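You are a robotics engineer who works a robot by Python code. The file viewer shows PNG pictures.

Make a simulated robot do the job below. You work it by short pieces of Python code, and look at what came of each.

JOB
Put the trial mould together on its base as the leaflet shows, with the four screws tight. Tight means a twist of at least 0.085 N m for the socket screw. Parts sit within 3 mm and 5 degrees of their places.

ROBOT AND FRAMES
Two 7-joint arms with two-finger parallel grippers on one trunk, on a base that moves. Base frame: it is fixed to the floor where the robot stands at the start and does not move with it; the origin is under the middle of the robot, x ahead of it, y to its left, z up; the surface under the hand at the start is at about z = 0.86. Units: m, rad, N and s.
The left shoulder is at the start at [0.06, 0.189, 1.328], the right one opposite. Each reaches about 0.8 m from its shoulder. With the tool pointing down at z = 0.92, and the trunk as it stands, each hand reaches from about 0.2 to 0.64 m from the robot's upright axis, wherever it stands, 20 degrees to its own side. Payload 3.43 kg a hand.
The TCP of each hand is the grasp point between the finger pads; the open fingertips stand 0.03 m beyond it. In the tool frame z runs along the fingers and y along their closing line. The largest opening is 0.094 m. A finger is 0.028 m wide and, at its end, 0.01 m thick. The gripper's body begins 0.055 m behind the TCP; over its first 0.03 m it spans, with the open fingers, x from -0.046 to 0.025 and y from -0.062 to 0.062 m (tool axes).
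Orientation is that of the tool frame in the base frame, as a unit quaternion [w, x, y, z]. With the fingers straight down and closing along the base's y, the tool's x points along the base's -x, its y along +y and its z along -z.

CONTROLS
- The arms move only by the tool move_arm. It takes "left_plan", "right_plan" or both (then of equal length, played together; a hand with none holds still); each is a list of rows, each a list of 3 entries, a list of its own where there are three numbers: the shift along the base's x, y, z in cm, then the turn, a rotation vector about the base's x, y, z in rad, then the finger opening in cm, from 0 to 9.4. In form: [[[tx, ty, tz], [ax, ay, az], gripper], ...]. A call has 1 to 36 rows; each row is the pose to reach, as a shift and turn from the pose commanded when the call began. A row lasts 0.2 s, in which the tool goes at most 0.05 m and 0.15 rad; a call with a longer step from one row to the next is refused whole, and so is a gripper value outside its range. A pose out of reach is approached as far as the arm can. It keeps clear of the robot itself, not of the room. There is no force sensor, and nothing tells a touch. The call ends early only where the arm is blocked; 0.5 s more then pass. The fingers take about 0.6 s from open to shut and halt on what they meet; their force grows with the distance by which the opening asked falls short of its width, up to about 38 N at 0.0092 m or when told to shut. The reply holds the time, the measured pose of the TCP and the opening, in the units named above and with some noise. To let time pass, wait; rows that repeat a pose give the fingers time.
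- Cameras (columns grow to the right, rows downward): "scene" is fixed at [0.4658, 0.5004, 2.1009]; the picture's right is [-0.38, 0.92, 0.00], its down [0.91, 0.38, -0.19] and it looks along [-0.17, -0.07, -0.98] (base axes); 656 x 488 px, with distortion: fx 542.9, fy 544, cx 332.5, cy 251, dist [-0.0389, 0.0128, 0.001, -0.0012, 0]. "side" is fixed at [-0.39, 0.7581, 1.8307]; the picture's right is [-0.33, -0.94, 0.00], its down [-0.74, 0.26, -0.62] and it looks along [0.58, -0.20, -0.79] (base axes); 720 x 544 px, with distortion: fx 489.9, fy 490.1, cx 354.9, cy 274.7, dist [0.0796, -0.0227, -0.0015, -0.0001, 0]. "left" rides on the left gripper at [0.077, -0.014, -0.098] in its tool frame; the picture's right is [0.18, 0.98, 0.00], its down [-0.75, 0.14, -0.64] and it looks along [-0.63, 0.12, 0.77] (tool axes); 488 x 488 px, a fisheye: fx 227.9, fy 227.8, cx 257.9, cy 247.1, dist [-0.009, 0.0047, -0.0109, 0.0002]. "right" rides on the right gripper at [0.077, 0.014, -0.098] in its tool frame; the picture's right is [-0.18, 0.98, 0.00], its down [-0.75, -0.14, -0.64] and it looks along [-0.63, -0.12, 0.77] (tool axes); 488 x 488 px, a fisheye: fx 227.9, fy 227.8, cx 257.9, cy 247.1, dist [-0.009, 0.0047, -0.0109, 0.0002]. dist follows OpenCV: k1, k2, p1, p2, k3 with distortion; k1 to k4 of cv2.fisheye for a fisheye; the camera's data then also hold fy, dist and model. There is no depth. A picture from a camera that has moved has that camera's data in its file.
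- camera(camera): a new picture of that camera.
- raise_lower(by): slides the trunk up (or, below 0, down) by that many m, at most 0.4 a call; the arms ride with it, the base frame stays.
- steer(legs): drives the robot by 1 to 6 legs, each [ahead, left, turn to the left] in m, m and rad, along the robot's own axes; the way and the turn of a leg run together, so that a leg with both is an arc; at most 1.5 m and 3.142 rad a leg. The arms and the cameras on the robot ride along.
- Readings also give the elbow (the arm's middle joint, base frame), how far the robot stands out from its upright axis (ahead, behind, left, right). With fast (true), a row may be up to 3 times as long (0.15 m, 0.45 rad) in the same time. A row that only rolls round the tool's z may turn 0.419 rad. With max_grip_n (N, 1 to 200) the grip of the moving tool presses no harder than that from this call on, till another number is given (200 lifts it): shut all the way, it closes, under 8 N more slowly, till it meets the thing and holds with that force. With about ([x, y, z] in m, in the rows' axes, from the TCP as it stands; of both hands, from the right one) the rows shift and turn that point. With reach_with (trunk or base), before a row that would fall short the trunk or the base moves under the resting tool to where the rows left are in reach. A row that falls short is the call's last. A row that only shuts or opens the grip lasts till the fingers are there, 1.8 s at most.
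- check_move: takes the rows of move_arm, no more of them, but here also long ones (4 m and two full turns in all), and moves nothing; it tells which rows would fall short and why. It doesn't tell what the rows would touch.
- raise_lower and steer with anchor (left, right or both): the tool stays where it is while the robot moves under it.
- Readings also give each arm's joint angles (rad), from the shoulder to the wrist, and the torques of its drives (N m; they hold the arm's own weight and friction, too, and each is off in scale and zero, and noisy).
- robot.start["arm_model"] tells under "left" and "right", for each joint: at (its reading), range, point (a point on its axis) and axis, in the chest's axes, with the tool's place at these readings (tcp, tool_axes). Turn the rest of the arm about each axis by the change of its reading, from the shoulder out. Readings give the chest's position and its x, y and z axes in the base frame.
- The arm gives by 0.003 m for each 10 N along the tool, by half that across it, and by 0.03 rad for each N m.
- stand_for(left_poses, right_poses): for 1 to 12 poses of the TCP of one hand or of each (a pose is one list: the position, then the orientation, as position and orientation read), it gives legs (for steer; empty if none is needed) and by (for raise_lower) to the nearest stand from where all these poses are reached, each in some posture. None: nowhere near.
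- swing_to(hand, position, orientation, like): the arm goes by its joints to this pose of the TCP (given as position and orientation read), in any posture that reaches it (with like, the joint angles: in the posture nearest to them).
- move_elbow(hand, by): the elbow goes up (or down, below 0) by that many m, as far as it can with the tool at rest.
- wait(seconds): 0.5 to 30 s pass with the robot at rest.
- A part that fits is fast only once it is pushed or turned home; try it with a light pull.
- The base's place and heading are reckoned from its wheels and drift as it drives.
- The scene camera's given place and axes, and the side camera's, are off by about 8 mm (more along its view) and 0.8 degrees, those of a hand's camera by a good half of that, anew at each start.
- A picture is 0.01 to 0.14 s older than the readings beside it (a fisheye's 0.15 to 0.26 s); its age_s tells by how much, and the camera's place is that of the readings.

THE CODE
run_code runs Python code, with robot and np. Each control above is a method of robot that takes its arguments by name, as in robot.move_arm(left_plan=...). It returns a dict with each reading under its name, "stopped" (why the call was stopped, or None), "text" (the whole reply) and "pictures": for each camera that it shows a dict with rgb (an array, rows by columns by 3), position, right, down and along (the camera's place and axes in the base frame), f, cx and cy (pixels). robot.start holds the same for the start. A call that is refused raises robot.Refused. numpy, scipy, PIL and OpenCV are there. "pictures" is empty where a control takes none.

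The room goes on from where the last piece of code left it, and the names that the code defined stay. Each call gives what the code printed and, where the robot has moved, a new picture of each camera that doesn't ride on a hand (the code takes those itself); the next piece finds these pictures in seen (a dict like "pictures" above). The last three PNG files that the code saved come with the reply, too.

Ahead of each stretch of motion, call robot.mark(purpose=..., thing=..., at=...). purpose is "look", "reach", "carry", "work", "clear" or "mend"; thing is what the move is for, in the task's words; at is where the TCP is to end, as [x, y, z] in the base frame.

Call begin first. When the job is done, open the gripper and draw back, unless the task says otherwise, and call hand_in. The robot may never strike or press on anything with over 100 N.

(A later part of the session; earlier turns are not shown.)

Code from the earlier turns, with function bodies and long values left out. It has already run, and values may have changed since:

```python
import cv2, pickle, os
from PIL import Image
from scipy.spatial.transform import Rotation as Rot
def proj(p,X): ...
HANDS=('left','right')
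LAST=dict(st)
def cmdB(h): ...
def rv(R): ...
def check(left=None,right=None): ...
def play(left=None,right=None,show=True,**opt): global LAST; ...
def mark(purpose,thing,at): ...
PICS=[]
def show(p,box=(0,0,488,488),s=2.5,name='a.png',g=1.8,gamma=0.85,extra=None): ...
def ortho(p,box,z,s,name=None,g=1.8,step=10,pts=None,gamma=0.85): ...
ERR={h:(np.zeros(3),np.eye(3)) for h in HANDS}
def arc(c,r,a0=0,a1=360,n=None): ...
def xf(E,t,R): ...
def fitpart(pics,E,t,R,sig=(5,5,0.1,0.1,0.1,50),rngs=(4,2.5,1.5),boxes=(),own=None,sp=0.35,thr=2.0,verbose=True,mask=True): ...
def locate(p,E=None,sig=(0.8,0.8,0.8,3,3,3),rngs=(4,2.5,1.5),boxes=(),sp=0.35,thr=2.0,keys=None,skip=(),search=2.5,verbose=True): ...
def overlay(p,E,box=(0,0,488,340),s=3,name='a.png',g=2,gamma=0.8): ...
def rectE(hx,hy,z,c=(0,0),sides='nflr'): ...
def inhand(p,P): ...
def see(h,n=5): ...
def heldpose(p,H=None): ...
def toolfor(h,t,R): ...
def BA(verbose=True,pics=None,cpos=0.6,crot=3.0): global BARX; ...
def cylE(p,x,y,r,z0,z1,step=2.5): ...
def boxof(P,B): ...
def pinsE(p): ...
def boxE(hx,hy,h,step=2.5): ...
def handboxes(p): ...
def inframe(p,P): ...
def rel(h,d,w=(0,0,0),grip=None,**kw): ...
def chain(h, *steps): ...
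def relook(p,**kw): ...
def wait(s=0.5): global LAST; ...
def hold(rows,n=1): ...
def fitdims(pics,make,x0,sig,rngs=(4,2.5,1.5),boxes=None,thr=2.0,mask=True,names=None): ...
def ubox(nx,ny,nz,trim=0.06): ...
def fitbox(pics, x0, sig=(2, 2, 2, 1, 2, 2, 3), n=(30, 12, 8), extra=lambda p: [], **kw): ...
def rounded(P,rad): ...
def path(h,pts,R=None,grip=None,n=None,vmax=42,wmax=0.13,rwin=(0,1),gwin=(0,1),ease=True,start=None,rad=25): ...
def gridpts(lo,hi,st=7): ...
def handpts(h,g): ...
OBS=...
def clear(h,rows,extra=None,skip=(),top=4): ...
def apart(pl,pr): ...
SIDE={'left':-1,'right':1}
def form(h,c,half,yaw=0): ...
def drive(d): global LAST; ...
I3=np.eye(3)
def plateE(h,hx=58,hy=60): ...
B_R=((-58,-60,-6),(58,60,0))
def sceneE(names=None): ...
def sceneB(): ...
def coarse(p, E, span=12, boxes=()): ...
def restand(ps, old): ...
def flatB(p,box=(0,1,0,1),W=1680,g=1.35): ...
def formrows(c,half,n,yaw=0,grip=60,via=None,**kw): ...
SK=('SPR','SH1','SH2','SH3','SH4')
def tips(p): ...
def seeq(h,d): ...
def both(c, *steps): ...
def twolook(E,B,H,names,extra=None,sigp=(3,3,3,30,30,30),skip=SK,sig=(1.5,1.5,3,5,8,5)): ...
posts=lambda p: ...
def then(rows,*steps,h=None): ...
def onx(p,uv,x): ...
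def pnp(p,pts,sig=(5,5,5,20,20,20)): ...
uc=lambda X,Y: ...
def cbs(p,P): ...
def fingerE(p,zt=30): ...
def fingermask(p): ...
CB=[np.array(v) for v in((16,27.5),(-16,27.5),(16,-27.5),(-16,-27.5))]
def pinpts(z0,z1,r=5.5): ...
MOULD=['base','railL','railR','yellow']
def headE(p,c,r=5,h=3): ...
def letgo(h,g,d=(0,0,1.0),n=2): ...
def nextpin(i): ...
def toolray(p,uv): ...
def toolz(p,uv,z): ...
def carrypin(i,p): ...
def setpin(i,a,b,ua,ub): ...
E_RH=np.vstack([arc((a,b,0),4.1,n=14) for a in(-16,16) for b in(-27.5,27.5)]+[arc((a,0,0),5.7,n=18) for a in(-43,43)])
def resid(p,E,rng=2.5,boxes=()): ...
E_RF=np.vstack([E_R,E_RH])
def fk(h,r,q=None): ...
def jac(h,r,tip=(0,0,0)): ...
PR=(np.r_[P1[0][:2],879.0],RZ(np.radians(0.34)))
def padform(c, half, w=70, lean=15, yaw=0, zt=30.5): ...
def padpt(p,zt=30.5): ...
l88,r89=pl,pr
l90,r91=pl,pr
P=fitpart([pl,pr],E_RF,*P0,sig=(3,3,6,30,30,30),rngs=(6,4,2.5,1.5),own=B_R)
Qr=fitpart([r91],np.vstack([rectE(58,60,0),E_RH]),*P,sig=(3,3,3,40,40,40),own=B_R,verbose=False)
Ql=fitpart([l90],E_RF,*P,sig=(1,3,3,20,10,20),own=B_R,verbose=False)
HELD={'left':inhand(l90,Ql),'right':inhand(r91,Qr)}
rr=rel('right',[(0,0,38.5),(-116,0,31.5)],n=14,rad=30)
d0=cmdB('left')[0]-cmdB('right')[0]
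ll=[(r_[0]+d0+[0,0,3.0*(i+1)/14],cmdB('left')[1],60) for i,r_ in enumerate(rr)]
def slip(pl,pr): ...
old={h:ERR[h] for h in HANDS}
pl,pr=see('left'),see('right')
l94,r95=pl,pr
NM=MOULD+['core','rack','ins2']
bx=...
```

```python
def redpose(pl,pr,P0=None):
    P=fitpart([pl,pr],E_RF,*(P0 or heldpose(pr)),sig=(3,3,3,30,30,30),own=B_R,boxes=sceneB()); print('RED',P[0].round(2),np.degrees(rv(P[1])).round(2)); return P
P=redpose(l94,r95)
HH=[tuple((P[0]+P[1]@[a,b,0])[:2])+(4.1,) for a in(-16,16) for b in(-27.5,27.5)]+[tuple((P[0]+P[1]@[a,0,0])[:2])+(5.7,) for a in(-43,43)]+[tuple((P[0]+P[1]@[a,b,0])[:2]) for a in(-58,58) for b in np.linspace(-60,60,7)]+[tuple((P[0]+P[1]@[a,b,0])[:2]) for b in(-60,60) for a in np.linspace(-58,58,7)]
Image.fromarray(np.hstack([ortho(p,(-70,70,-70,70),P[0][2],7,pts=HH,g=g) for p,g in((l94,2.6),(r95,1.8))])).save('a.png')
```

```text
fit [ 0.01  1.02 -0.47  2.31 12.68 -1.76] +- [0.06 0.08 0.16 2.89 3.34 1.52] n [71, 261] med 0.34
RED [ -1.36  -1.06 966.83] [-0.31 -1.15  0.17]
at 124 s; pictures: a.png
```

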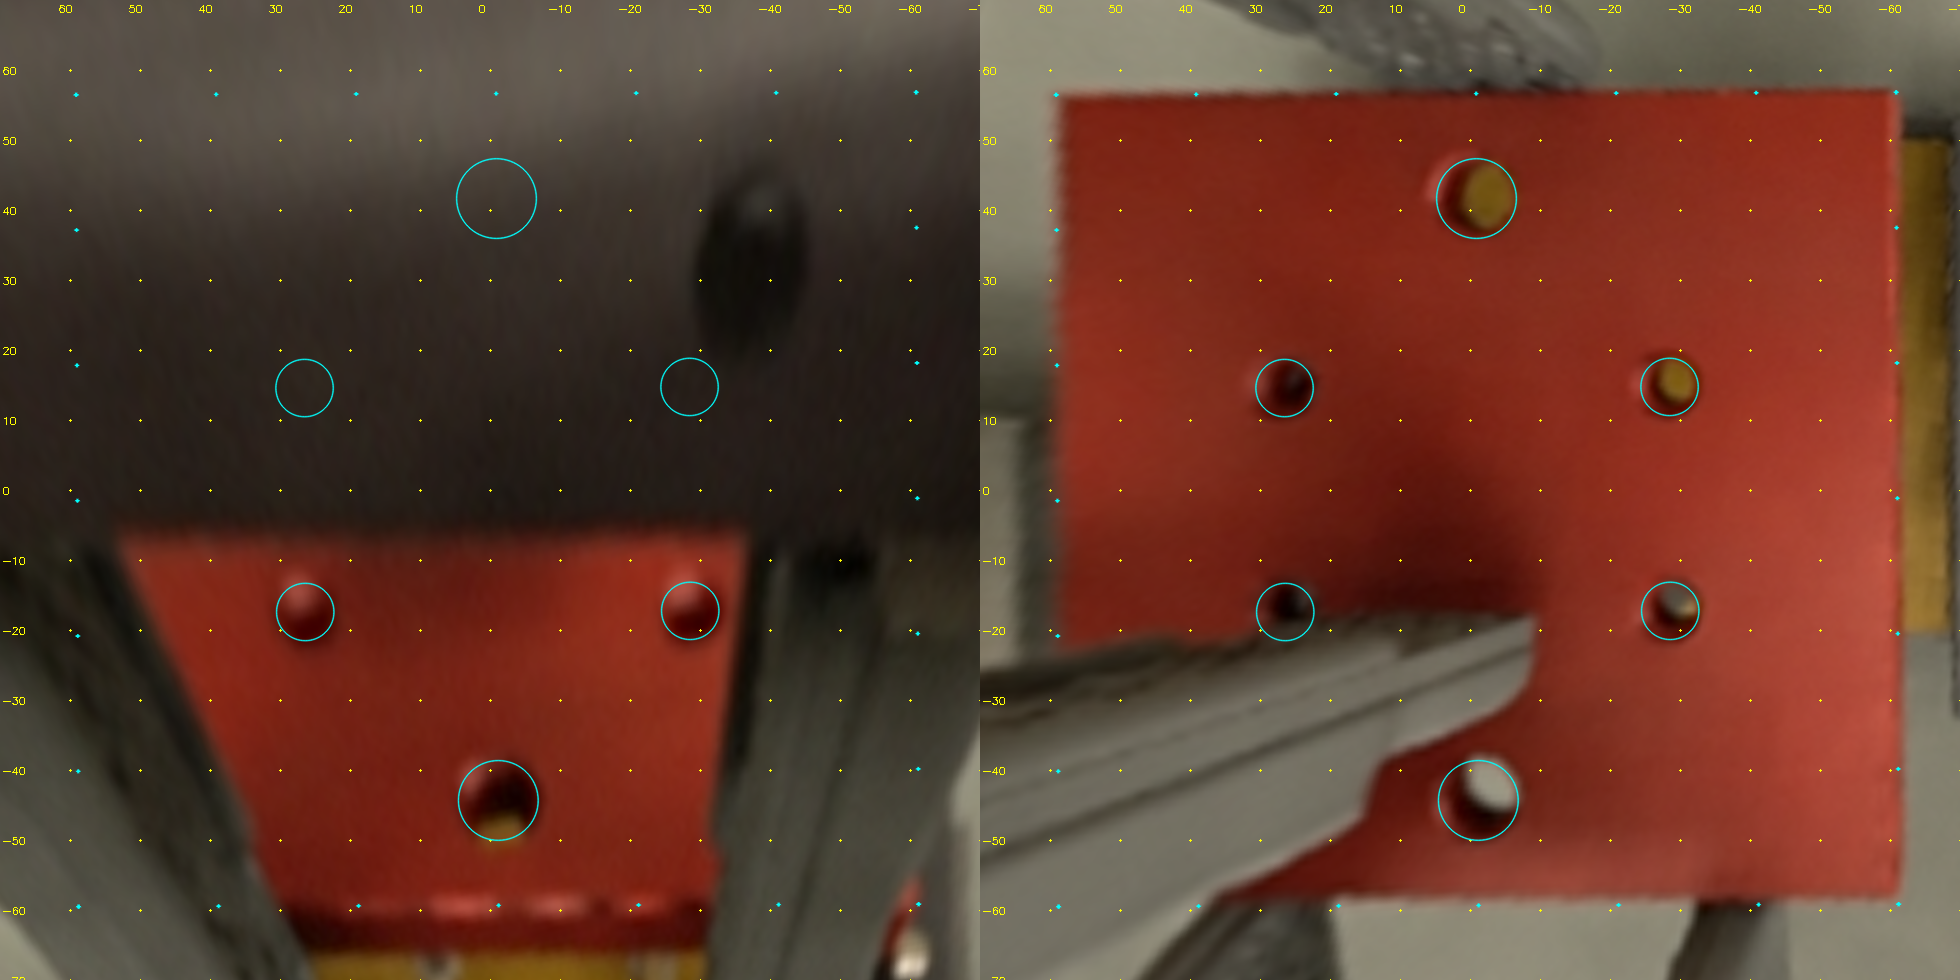

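```python
HELD={'left':inhand(l94,P),'right':inhand(r95,P)}
ll,rr=both(P[0],((1.36,1.06,952.7-P[0][2]),(0.2,1.1,-0.25),5))
mark('carry','red plate',[31,0,920]); play(left=hold(ll),right=hold(rr))
def redlook():
    pl,pr=see('left'),see('right')
    for p in(pl,pr): locate(p,sceneE(NM),sig=(1.5,1.5,2,4,6,4),boxes=sceneB()+[boxof(heldpose(p),B_R)],skip=SK)
    P=redpose(pl,pr); return pl,pr,P
l96,r97,P=redlook()
def pinview(pl,pr,P,name='a.png'):
    PT=np.vstack([arc((*CB[k],943.0),2.5) for k in range(4)]); ims=[]
    for p,box,g in((pl,(190,190,310,290),2.6),(pr,(215,145,335,255),1.9)):
        p['edgepts']=[]; ims.append(overlay(p,np.vstack([PT,xf(E_RH,*P)]),box,8,None,g=g)[:800])
    Image.fromarray(np.hstack(ims)).save(name)
pinview(l96,r97,P)
```

```text
left B [-73.3  -5.4 973.2] err [-6.9 -2.3 -2.7] rot [0.38 1.52 0.58] grip 59.7 q [-0.55  0.11  1.64  1.21 -0.48  0.02  0.51] tau [0.02, -20.64, -14.67, -8.59, -0.2, -5.83, 0.01]
right B [ 32.7  -4.8 984.7] err [ 9.5 -2.4  2.2] rot [ 0.3  -1.7   0.23] grip 71.8 q [-0.38  0.93  0.46  1.43  0.4   0.51 -1.03] tau [-7.39, -9.35, -3.29, 2.31, 1.21, 3.84, 0.06]
t 125.2 stopped None chest z 1.3381
left 96 moved [ 0.05 -0.58  0.87 -0.08 -6.43 -0.44] +- [0.11 0.14 0.12 0.54 1.11 0.42] {'BH2': [-0.1, -0.2], 'C1': [-0.2, -0.1], 'C4': [-0.1, 0.2], 'I1a': [0.2, -0.1], 'I1b': [0.1, -0.2]} edges 840 0.26
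   tool [-77.71  -0.73 973.79] [ 0.24 -9.29 -0.01] err [-11.28   2.38  -2.1 ] [ 6.7 30.9  8.4]
right 97 moved [-0.19 -0.76  1.18 -0.06 -5.94 -4.27] +- [0.27 0.13 0.17 1.26 1.75 0.75] {'BH1': [-0.4, -0.1], 'BH4': [0.2, -0.3], 'I2a': [0.2, -0.6], 'I2b': [0.2, -0.2]} edges 356 0.58
   tool [ 30.72  -1.29 985.94] [11.19 10.93 89.23] err [7.54 1.11 3.45] [  3.4 -28.7   2. ]
fit [ 0.14 -0.17 -0.27 -1.4   6.74  3.96] +- [0.06 0.08 0.15 2.8  3.2  1.54] n [71, 258] med 0.27
RED [  0.1   -0.77 953.57] [-0.2  -0.01 -0.09]
at 125 s; pictures: scene, side, a.png
```

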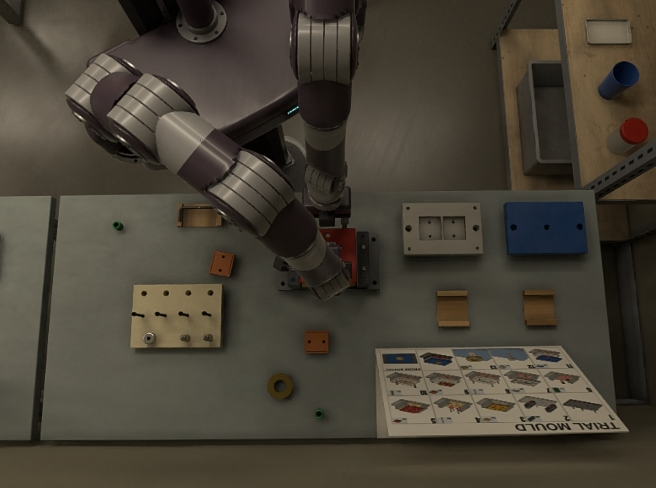

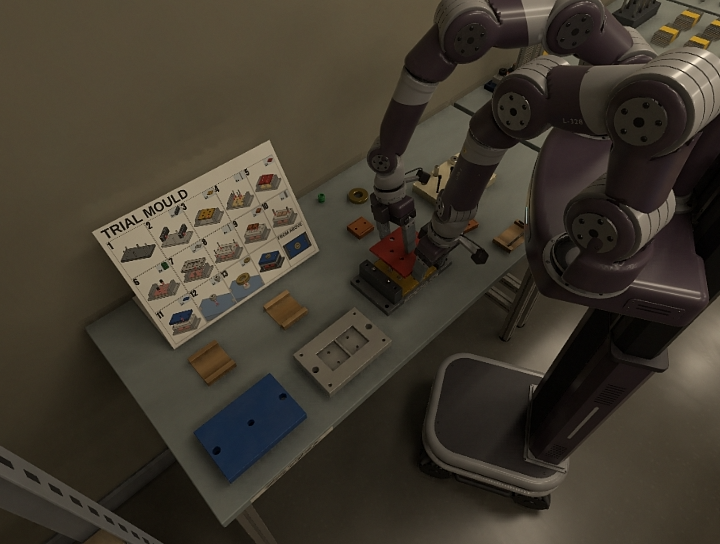

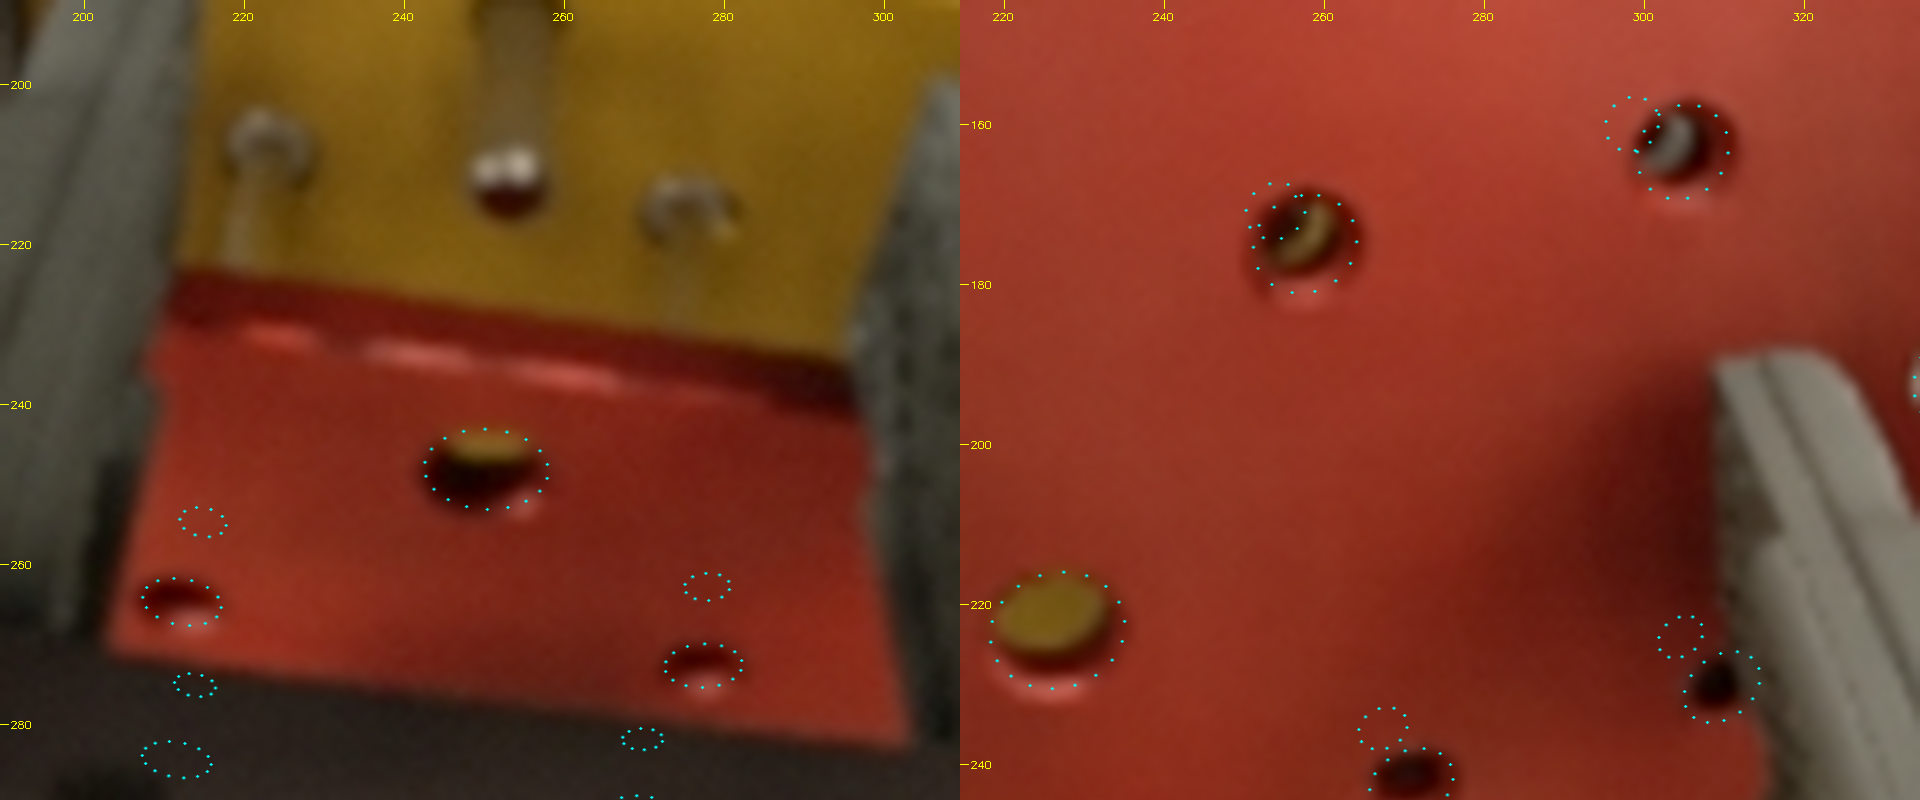

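```python
HELD={'left':inhand(l96,P),'right':inhand(r97,P)}
ll,rr=both(P[0],((-0.1,0.9,-2),(0,0,0.05),2),((0,0,-13),(0,0,0),5))
t0={h:np.array(LAST[h+'_joint torques']) for h in HANDS}
play(left=hold(ll),right=hold(rr))
for h in HANDS: print(h,(np.array(LAST[h+'_joint torques'])-t0[h]).round(2))
l98,r99,P=redlook(); pinview(l98,r99,P)
```

```text
left B [-73.6  -5.8 958.8] err [-7.  -3.5 -2.1] rot [0.45 1.74 0.32] grip 59.7 q [-0.55  0.17  1.66  1.14 -0.5   0.02  0.52] tau [-0.17, -20.74, -13.86, -8.27, -0.36, -5.39, -0.12]
right B [ 31.7  -4.5 969.5] err [ 8.6 -3.   2. ] rot [ 0.2  -1.77  0.1 ] grip 71.9 q [-0.38  0.97  0.46  1.4   0.42  0.5  -1.04] tau [-6.71, -9.78, -3.6, 2.02, 1.07, 3.81, 0.0]
t 127.0 stopped None chest z 1.3381
left [-0.19 -0.1   0.81  0.32 -0.16  0.44 -0.13]
right [ 0.68 -0.43 -0.31 -0.29 -0.14 -0.03 -0.06]
left 98 moved [-0.54 -0.3   0.09 -0.17  4.78 -1.64] +- [0.1  0.13 0.11 0.55 1.1  0.46] {'BH1': [0.4, -0.6], 'BH2': [0.1, -0.4], 'C1': [-0.3, -0.0], 'C4': [-0.1, 0.2], 'I1a': [0.4, 0.2], 'I1b': [0.3, -0.2]} edges 772 0.28
   tool [-78.35  -0.19 958.88] [ 0.23 -9.02 -0.05] err [-11.83   2.09  -2.01] [ 6.6 35.7  6.7]
right 99 moved [-0.93 -0.04 -0.91 -2.5  -3.18 -2.48] +- [0.22 0.11 0.13 1.36 1.55 0.8 ] {'BH1': [-0.3, -0.1], 'BH4': [0.2, -0.2], 'I2a': [0.4, -0.6], 'I2b': [0.7, -0.3]} edges 348 0.48
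   tool [ 29.69  -0.41 970.03] [10.94 10.89 89.13] err [6.6  1.07 2.54] [  0.9 -31.9  -0.5]
fit [ 0.29  0.12  0.23  8.12 12.51  0.55] +- [0.06 0.08 0.15 2.82 3.13 1.48] n [70, 263] med 0.26
RED [ -0.54   0.2  937.8 ] [ 0.12  0.53 -0.15]
at 127 s; pictures: scene, side, a.png
```

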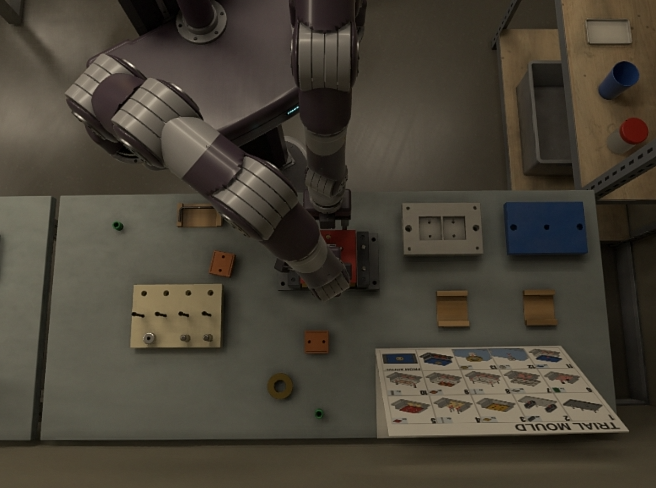

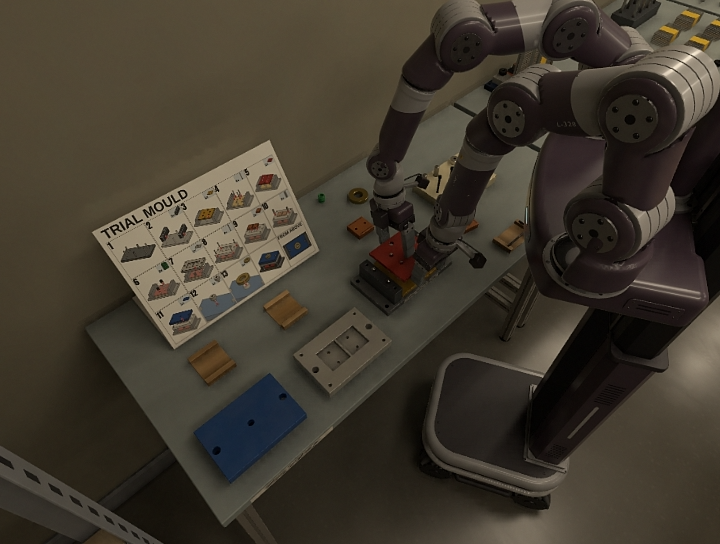

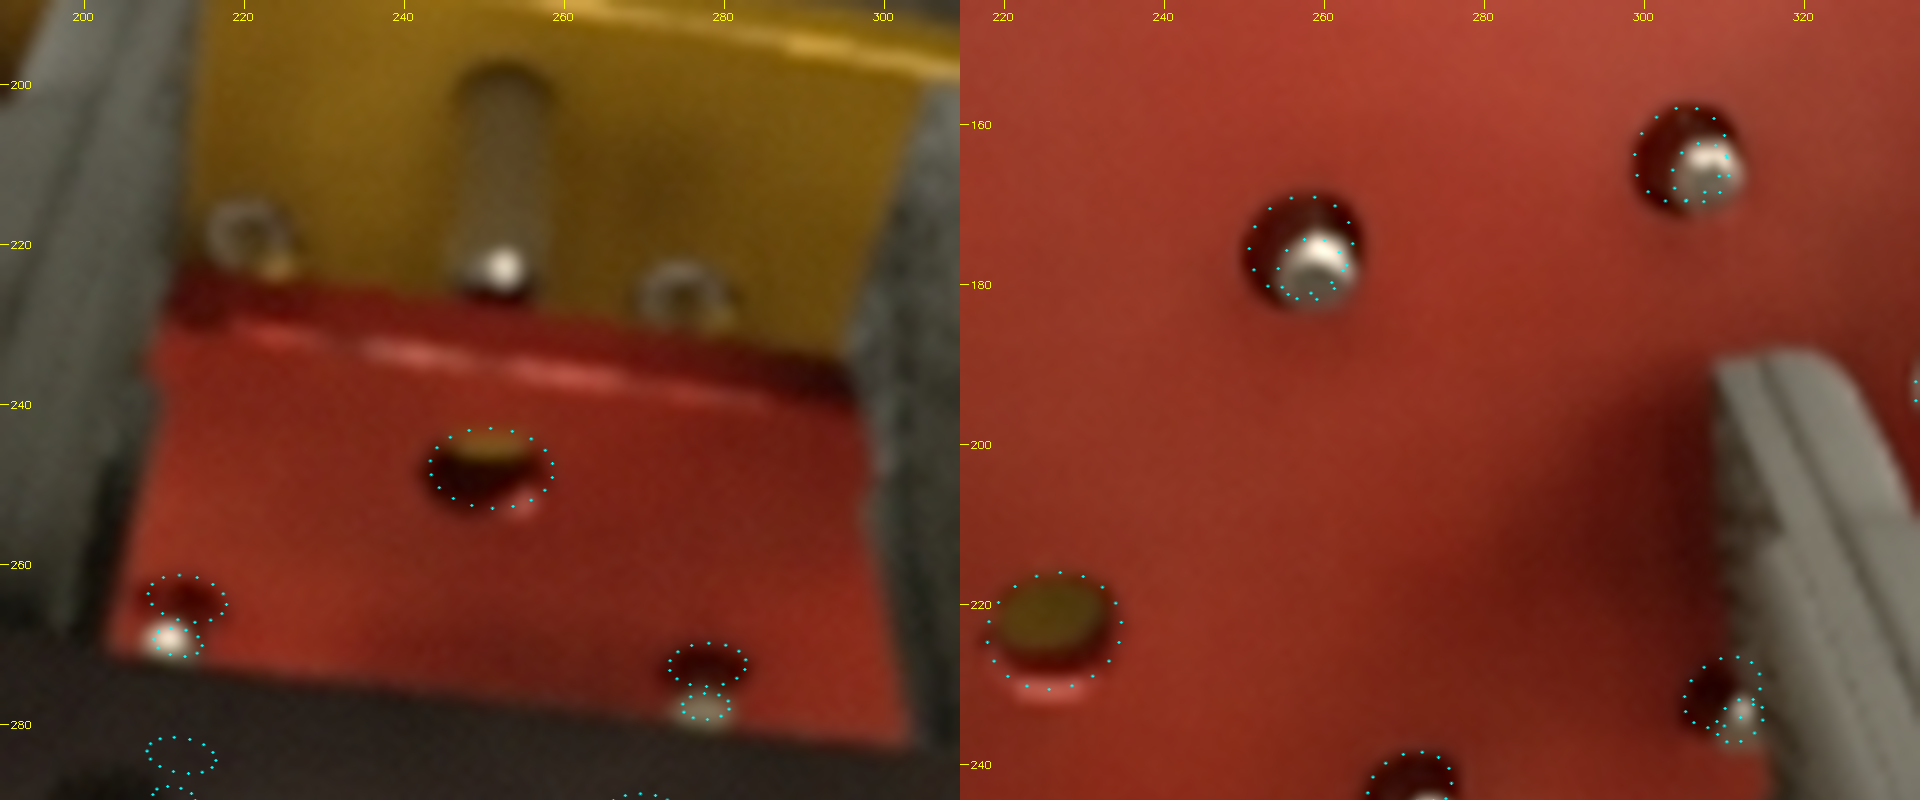

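```python
HELD={'left':inhand(l98,P),'right':inhand(r99,P)}
ll,rr=both(P[0],((0.55,-0.15,893.3-P[0][2]),(0,-0.3,0.1),11))
t0={h:np.array(LAST[h+'_joint torques']) for h in HANDS}
play(left=hold(ll),right=hold(rr))
for h in HANDS: print(h,(np.array(LAST[h+'_joint torques'])-t0[h]).round(2))
l100,r101,P=redlook()
print(tips(l100).round(2),padpt(r101).round(2))
Image.fromarray(np.hstack([overlay(p,np.vstack([sceneE(NM),xf(E_RF,*P)]),(100,20,420,320),3,None,g=2.2) for p in(l100,r101)])).save('a.png')
```

```text
left B [-72.8  -5.1 914.1] err [-6.7 -2.6 -1.9] rot [-0.07  2.02  0.64] grip 59.7 q [-0.54  0.48  1.49  1.12  0.01 -0.12  0.01] tau [-0.18, -22.17, -13.22, -7.36, -0.54, -5.94, -0.09]
right B [ 33.4  -4.6 924.9] err [ 9.9 -3.   1.8] rot [ 0.19 -1.46 -0.06] grip 71.9 q [-0.38  1.11  0.46  1.28  0.44  0.47 -1.07] tau [-6.93, -9.98, -3.39, 1.95, 1.1, 3.7, 0.02]
t 129.9 stopped None chest z 1.3401
left [-0.01 -1.43  0.64  0.91 -0.18 -0.55  0.03]
right [-0.22 -0.2   0.21 -0.07  0.03 -0.11  0.02]
left 100 moved [ 0.38  0.32  0.41 -8.95  5.69  2.46] +- [0.1  0.16 0.1  0.6  1.14 0.62] {'C1': [-0.7, 0.2], 'C4': [-0.4, 0.2], 'I1a': [0.4, -0.1], 'I1b': [0.3, -0.2]} edges 529 0.36
   tool [-77.53  -0.13 914.44] [-0.26 -8.99  0.22] err [-11.44   2.4   -1.6 ] [-2.4 41.4  9. ]
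right 101 moved [ 0.33  0.5  -1.09 -7.77  1.91  0.48] +- [0.11 0.06 0.17 1.71 1.22 0.68] {'BH1': [-0.1, 0.2], 'BH4': [0.5, 0.1], 'I2a': [0.6, -0.7], 'I2b': [0.6, -0.1]} edges 293 0.41
   tool [ 30.42  -0.01 924.56] [10.43 11.1  89.22] err [6.94 1.57 1.46] [ -6.9 -30.    0.1]
fit [ 0.18 -1.53  0.9   1.25  0.46  2.48] +- [0.06 0.08 0.16 2.94 3.31 1.49] n [64, 197] med 0.2
RED [  0.48  -1.26 893.13] [-0.25  0.37  0.12]
[-59.31  -0.2  886.95] [ 58.88  -0.45 886.22]
at 130 s; pictures: scene, side, a.png
```

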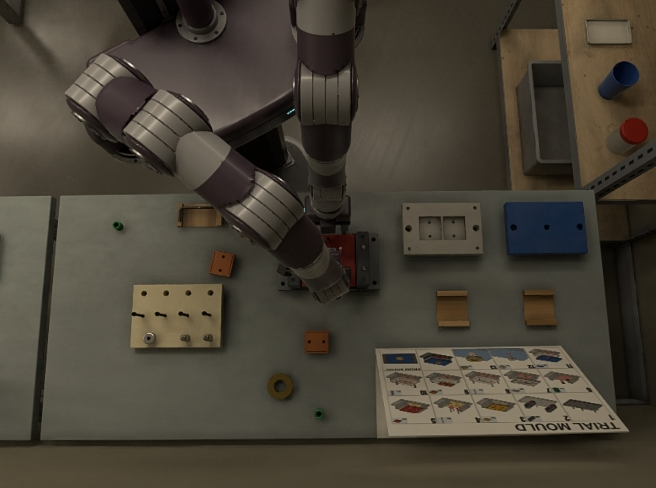

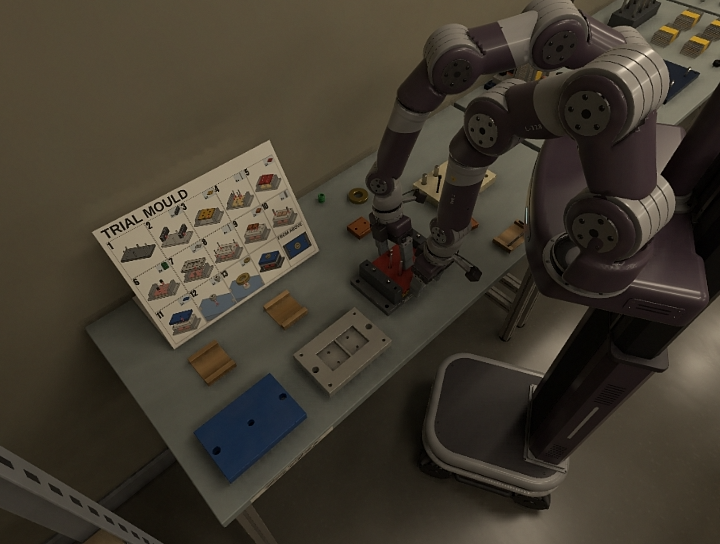

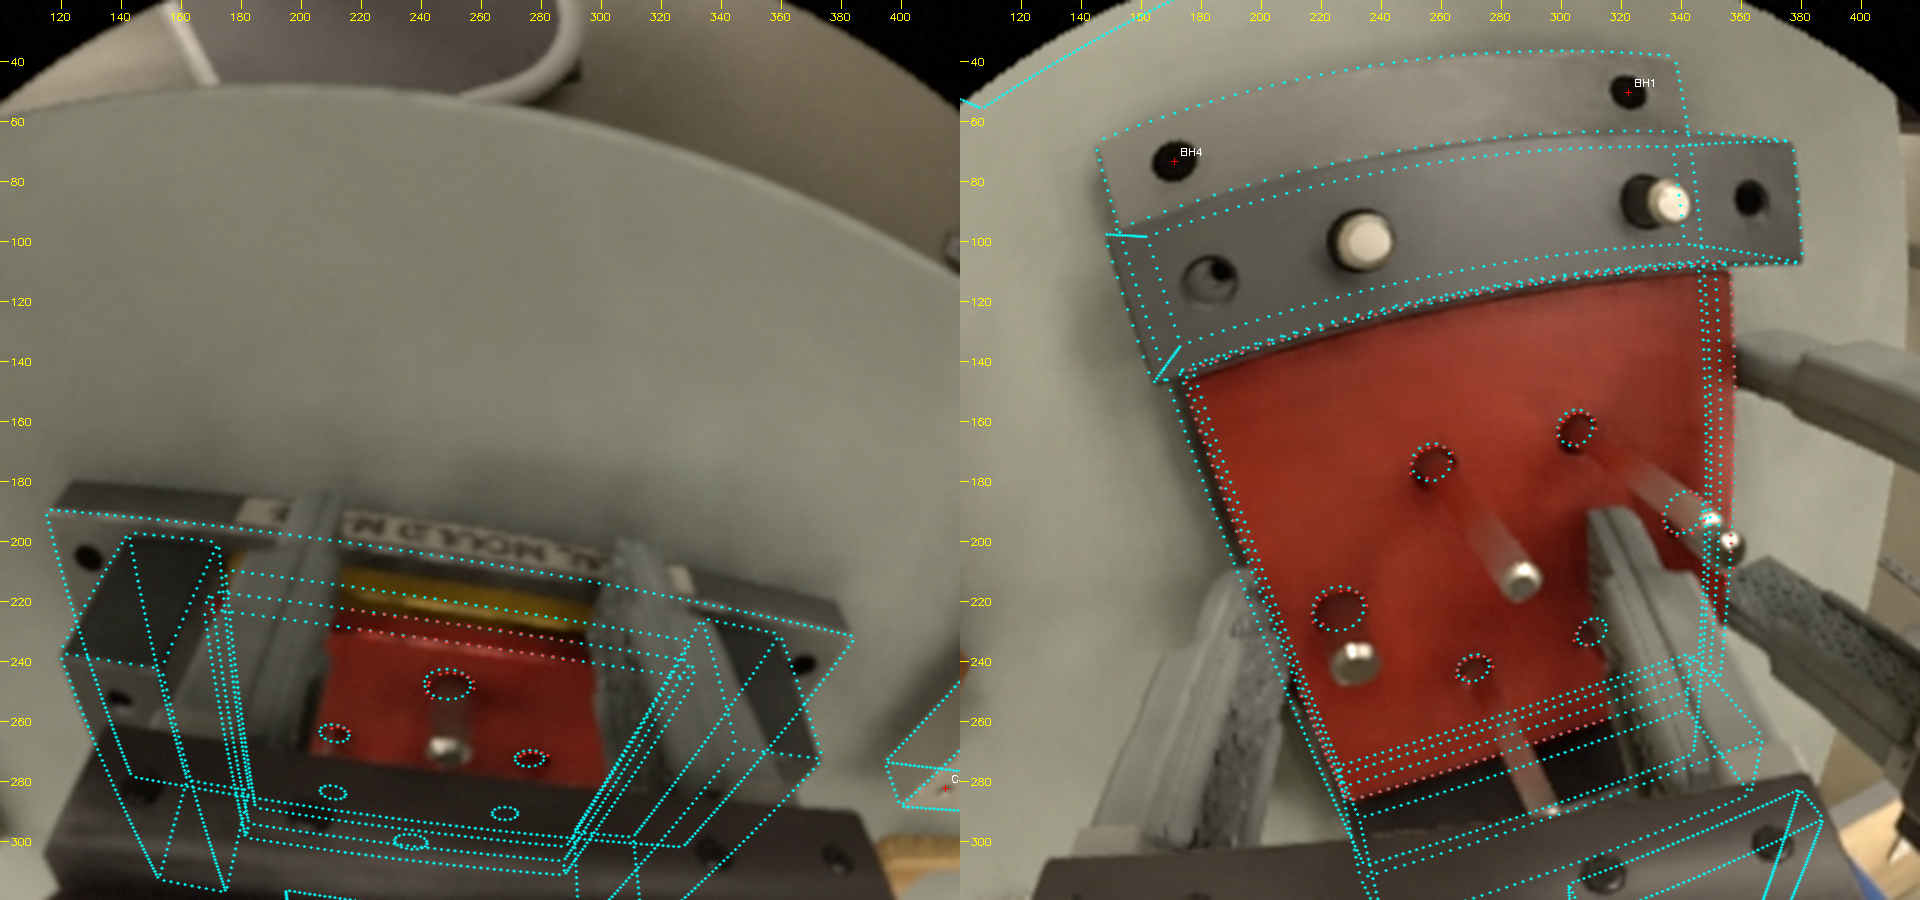

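```python
ll=chain('left',((-3.5,0,-2.5),(0,0,0),60,2),((-3.5,0,-5.5),(0,0,0),60,3),((-2.5,0,-1),(0,0,0),60,1),((-5,0,1),(0,0,0),60,2))
rr=chain('right',((3,0,-2),(0,0,0),70,2),((3,0,-4.3),(0,0,0),70,3),((2.5,0,-0.3),(0,0,0),70,1),((5,0,1.5),(0,0,0),70,2))
mark('carry','red plate',rr[4][0]); play(left=hold(ll),right=hold(rr))
ERR['left']=(np.array([-1.7,1.8,0.8]),Rot.from_rotvec([0,0.002,0.003]).as_matrix()); ERR['right']=(np.array([0.3,0.4,1.3]),Rot.from_rotvec([0,-0.002,0.0]).as_matrix())
PRED=(np.array([0,0,886.3]),I3)
pl,pr=see('left'),see('right'); l102,r103=pl,pr
for p in(pl,pr): locate(p,sceneE(['base','railL','railR','core','rack','ins2']),sig=(2,2,2,6,8,6),boxes=sceneB()+[boxof(PRED,B_R)],skip=SK)
P=redpose(pl,pr,PRED)
Image.fromarray(np.hstack([overlay(p,xf(E_RF,*PRED),b,5,None,g=2.2) for p,b in((pl,(160,150,350,320)),(pr,(170,100,380,270)))])).save('a.png')
```

```text
left B [-76.7  -7.2 907.9] err [ 3.9 -4.7 -0.1] rot [ 0.11 -0.01  0.46] grip 59.9 q [-0.55  0.52  1.49  1.14  0.02 -0.2   0.  ] tau [0.15, -11.17, -4.57, -0.56, 0.01, -0.53, 0.11]
right B [ 40.7  -6.  919.7] err [ 3.7 -4.4  1.7] rot [-0.04  0.17  0.  ] grip 69.7 q [-0.36  1.16  0.44  1.24  0.43  0.52 -1.08] tau [-0.81, -14.44, -7.7, -2.01, -0.07, 0.09, -0.06]
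t 132.2 stopped None chest z 1.3414
left 102 moved [ 0.62 -0.42 -0.13 -2.08  5.35  1.9 ] +- [0.11 0.16 0.1  0.57 1.11 0.7 ] {'BH1': [0.1, -0.6], 'BH2': [-0.4, -0.1], 'C1': [-0.9, 0.2], 'I1a': [0.5, -0.0], 'I1b': [0.5, -0.1]} edges 512 0.37
   tool [-81.67  -1.16 908.71] [ -0.26 -10.94  -0.01] err [-1.08  1.38  0.67] [-2.1  7.3  4.9]
right 103 moved [  0.62  -1.46  -1.75 -12.16  -1.54  -1.65] +- [0.11 0.05 0.18 1.84 1.36 0.67] {'BH1': [-0.3, 0.2], 'BH4': [0.6, 0.3], 'I2a': [1.0, -0.7], 'I2b': [1.0, -0.3]} edges 307 0.34
   tool [ 37.9   -2.65 917.55] [11.39 12.51 88.97] err [ 0.92 -1.06 -0.45] [-12.2  -3.5  -1.6]
fit [ 0.45 -0.6   2.83 -2.91 -2.43  2.48] +- [0.06 0.18 0.18 2.99 3.74 1.84] n [62, 159] med 0.25
RED [  0.45  -0.6  889.13] [-0.17 -0.14  0.14]
at 132 s; pictures: scene, side, a.png
```

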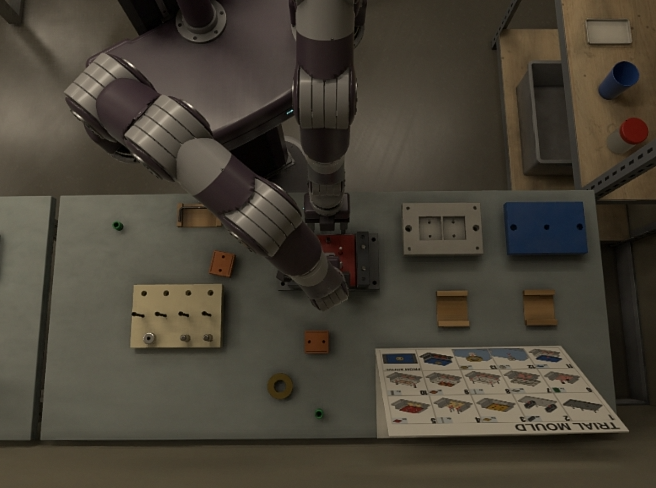

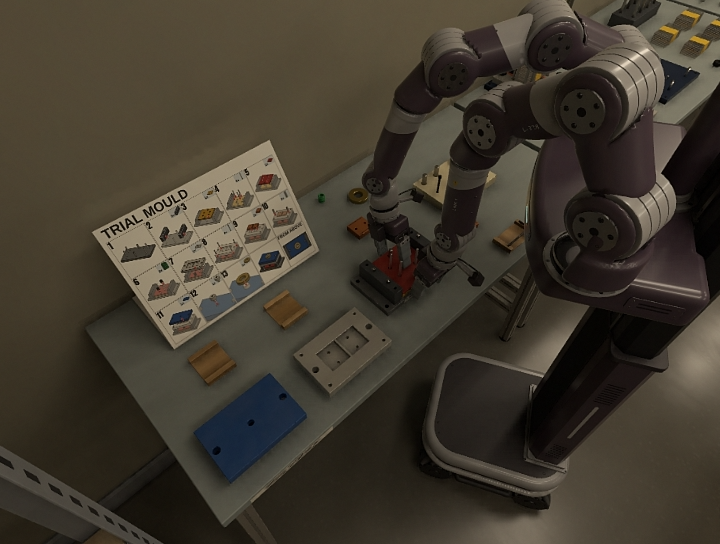

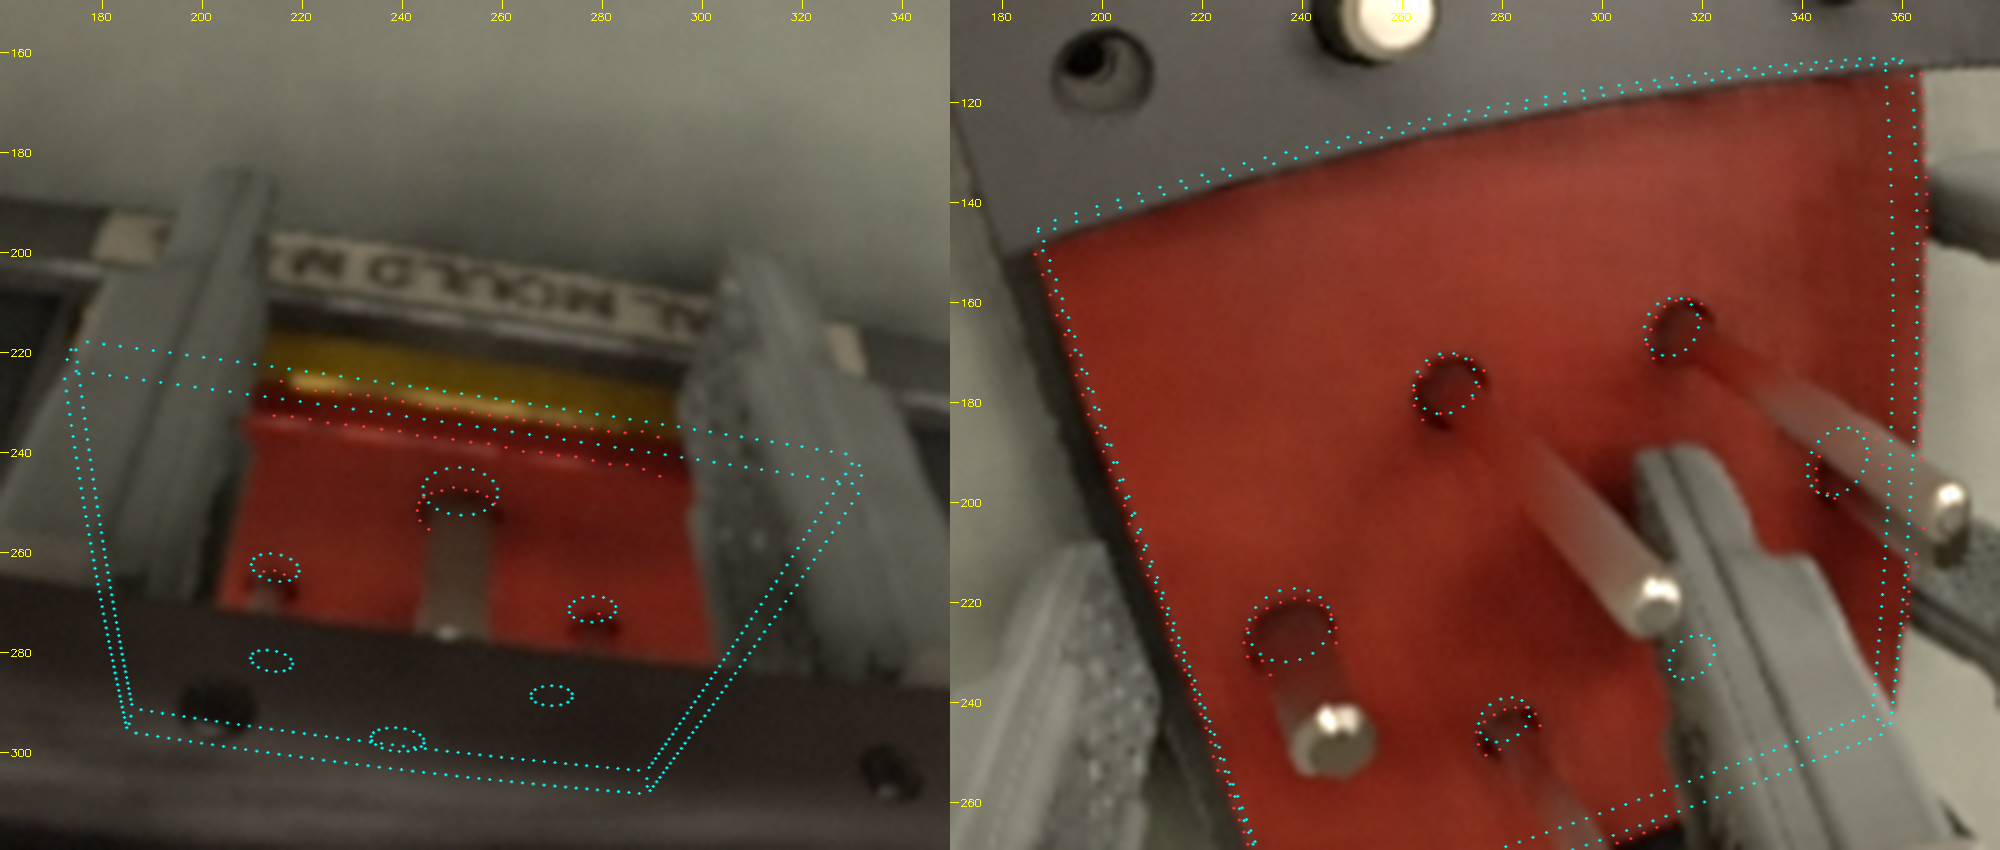

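```python
def frontview(p,x,box,s=10,g=2.4,axis=0):
    y0,y1,z0,z1=box; W=int((y1-y0)*s);H=int((z1-z0)*s)
    yy,zz=np.meshgrid(y1-(np.arange(W)+0.5)/s,z1-(np.arange(H)+0.5)/s)
    X=np.stack([np.full(yy.size,x),yy.ravel(),zz.ravel()] if axis==0 else [yy.ravel(),np.full(yy.size,x),zz.ravel()],1)
    uv=proj(p,X).reshape(H,W,2).astype(np.float32); a=cv2.remap(p['img'].astype(np.float32),uv[...,0],uv[...,1],cv2.INTER_CUBIC)
    a=(np.clip(a*g/255,0,1)**0.8*255).astype(np.uint8)
    for z in np.arange(np.ceil(z0/2)*2,z1,2):
        Y=int((z1-z)*s); cv2.putText(a,'%g'%z,(2,Y+4),0,0.4,(255,255,0),1)
        for X_ in range(40,W,80): cv2.line(a,(X_,Y),(X_+4,Y),(0,255,255),1)
    return a
old_l=[p for p in (PICS.values() if isinstance(PICS,dict) else PICS) if p['cam']=='left']
print([(p['id'],p['tool'][0].round(0).tolist()) for p in old_l][-40:])
Image.fromarray(np.hstack([frontview(p,-58,(-25,25,860,900),13) for p in(l98,l100,l102)])).save('a.png')
```

```text
[(20, [-0.0, 77.0, 961.0]), (22, [-1.0, 76.0, 922.0]), (26, [26.0, -39.0, 971.0]), (28, [24.0, 278.0, 971.0]), (30, [28.0, 280.0, 899.0]), (32, [32.0, 281.0, 898.0]), (34, [32.0, 281.0, 908.0]), (36, [-78.0, 281.0, 965.0]), (38, [-78.0, -2.0, 966.0]), (40, [-78.0, 1.0, 944.0]), (42, [-78.0, 1.0, 930.0]), (44, [-80.0, 1.0, 904.0]), (47, [-71.0, 0.0, 925.0]), (49, [-70.0, -0.0, 915.0]), (52, [-43.0, 169.0, 1005.0]), (55, [-43.0, 171.0, 1004.0]), (57, [-43.0, 171.0, 1004.0]), (59, [-43.0, 169.0, 1004.0]), (61, [-43.0, 170.0, 1004.0]), (63, [-43.0, 170.0, 1004.0]), (65, [-43.0, 169.0, 1004.0]), (67, [-43.0, 170.0, 1004.0]), (69, [-43.0, 170.0, 1004.0]), (71, [-43.0, 169.0, 1004.0]), (73, [-43.0, 170.0, 1004.0]), (75, [-43.0, 170.0, 1004.0]), (76, [28.0, -3.0, 998.0]), (78, [29.0, 485.0, 998.0]), (80, [29.0, 481.0, 900.0]),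 (82, [32.0, 480.0, 899.0]), (84, [-70.0, 481.0, 988.0]), (86, [45.0, 478.0, 910.0]), (88, [37.0, 478.0, 900.0]), (90, [39.0, 480.0, 911.0]), (92, [-77.0, 480.0, 984.0]), (94, [-80.0, -1.0, 986.0]), (96, [-78.0, -1.0, 974.0]), (98, [-78.0, -0.0, 959.0]), (100, [-78.0, -0.0, 914.0]), (102, [-82.0, -1.0, 909.0])]
at 132 s; pictures: a.png
```

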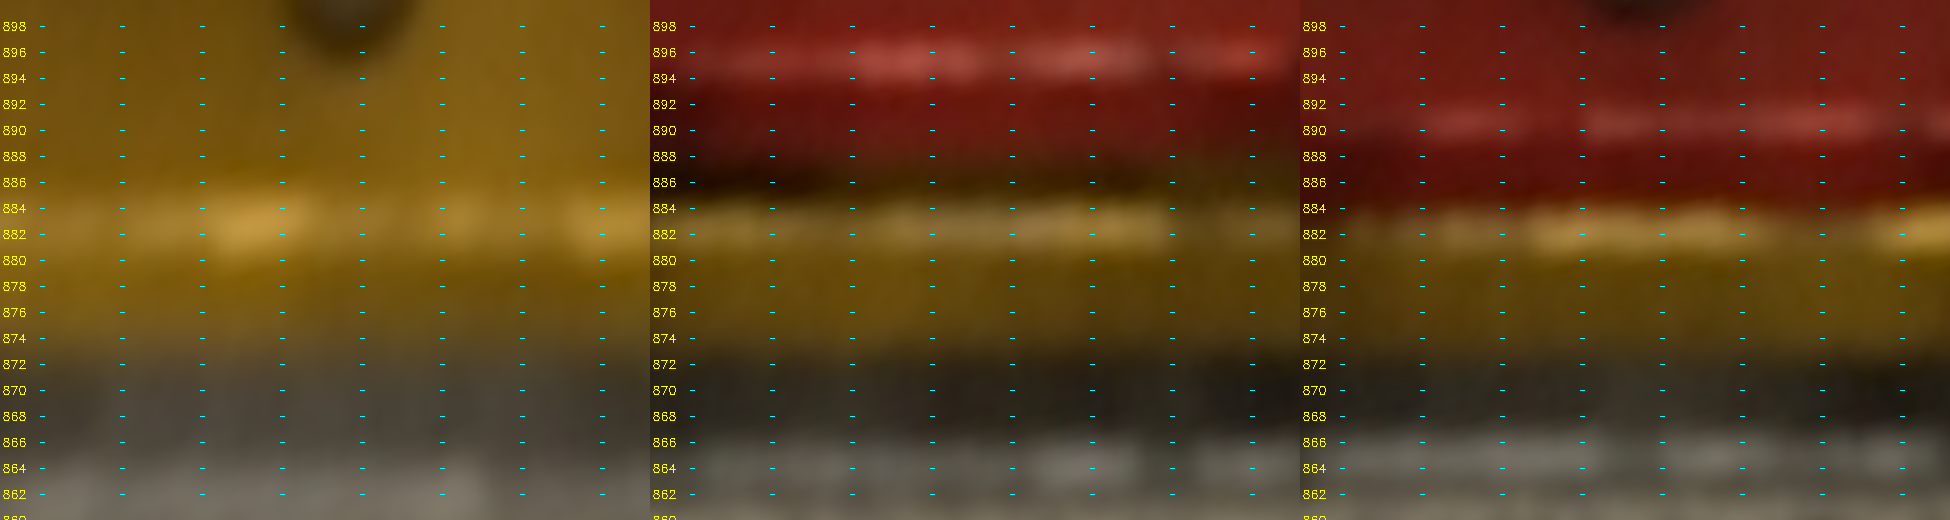

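```python
PD={p['id']:p for p in (PICS.values() if isinstance(PICS,dict) else PICS) if 'id' in p}
ims=[]
for i,k in((94,3),(96,3),(96,1),(73,1),(73,0),(76,1)):
    p=PD[i]; p['edgepts']=[]; u=proj(p,np.r_[CB[k],880.3])[0].round().astype(int); w=12
    ims.append(overlay(p,arc((*CB[k],880.3),5.3,n=16),(u[0]-w,u[1]-w,u[0]+w,u[1]+w),26,None,g=2.8))
Image.fromarray(np.vstack([np.hstack(ims[:3]),np.hstack(ims[3:])])).save('a.png')
```

```text
at 132 s; pictures: a.png
```

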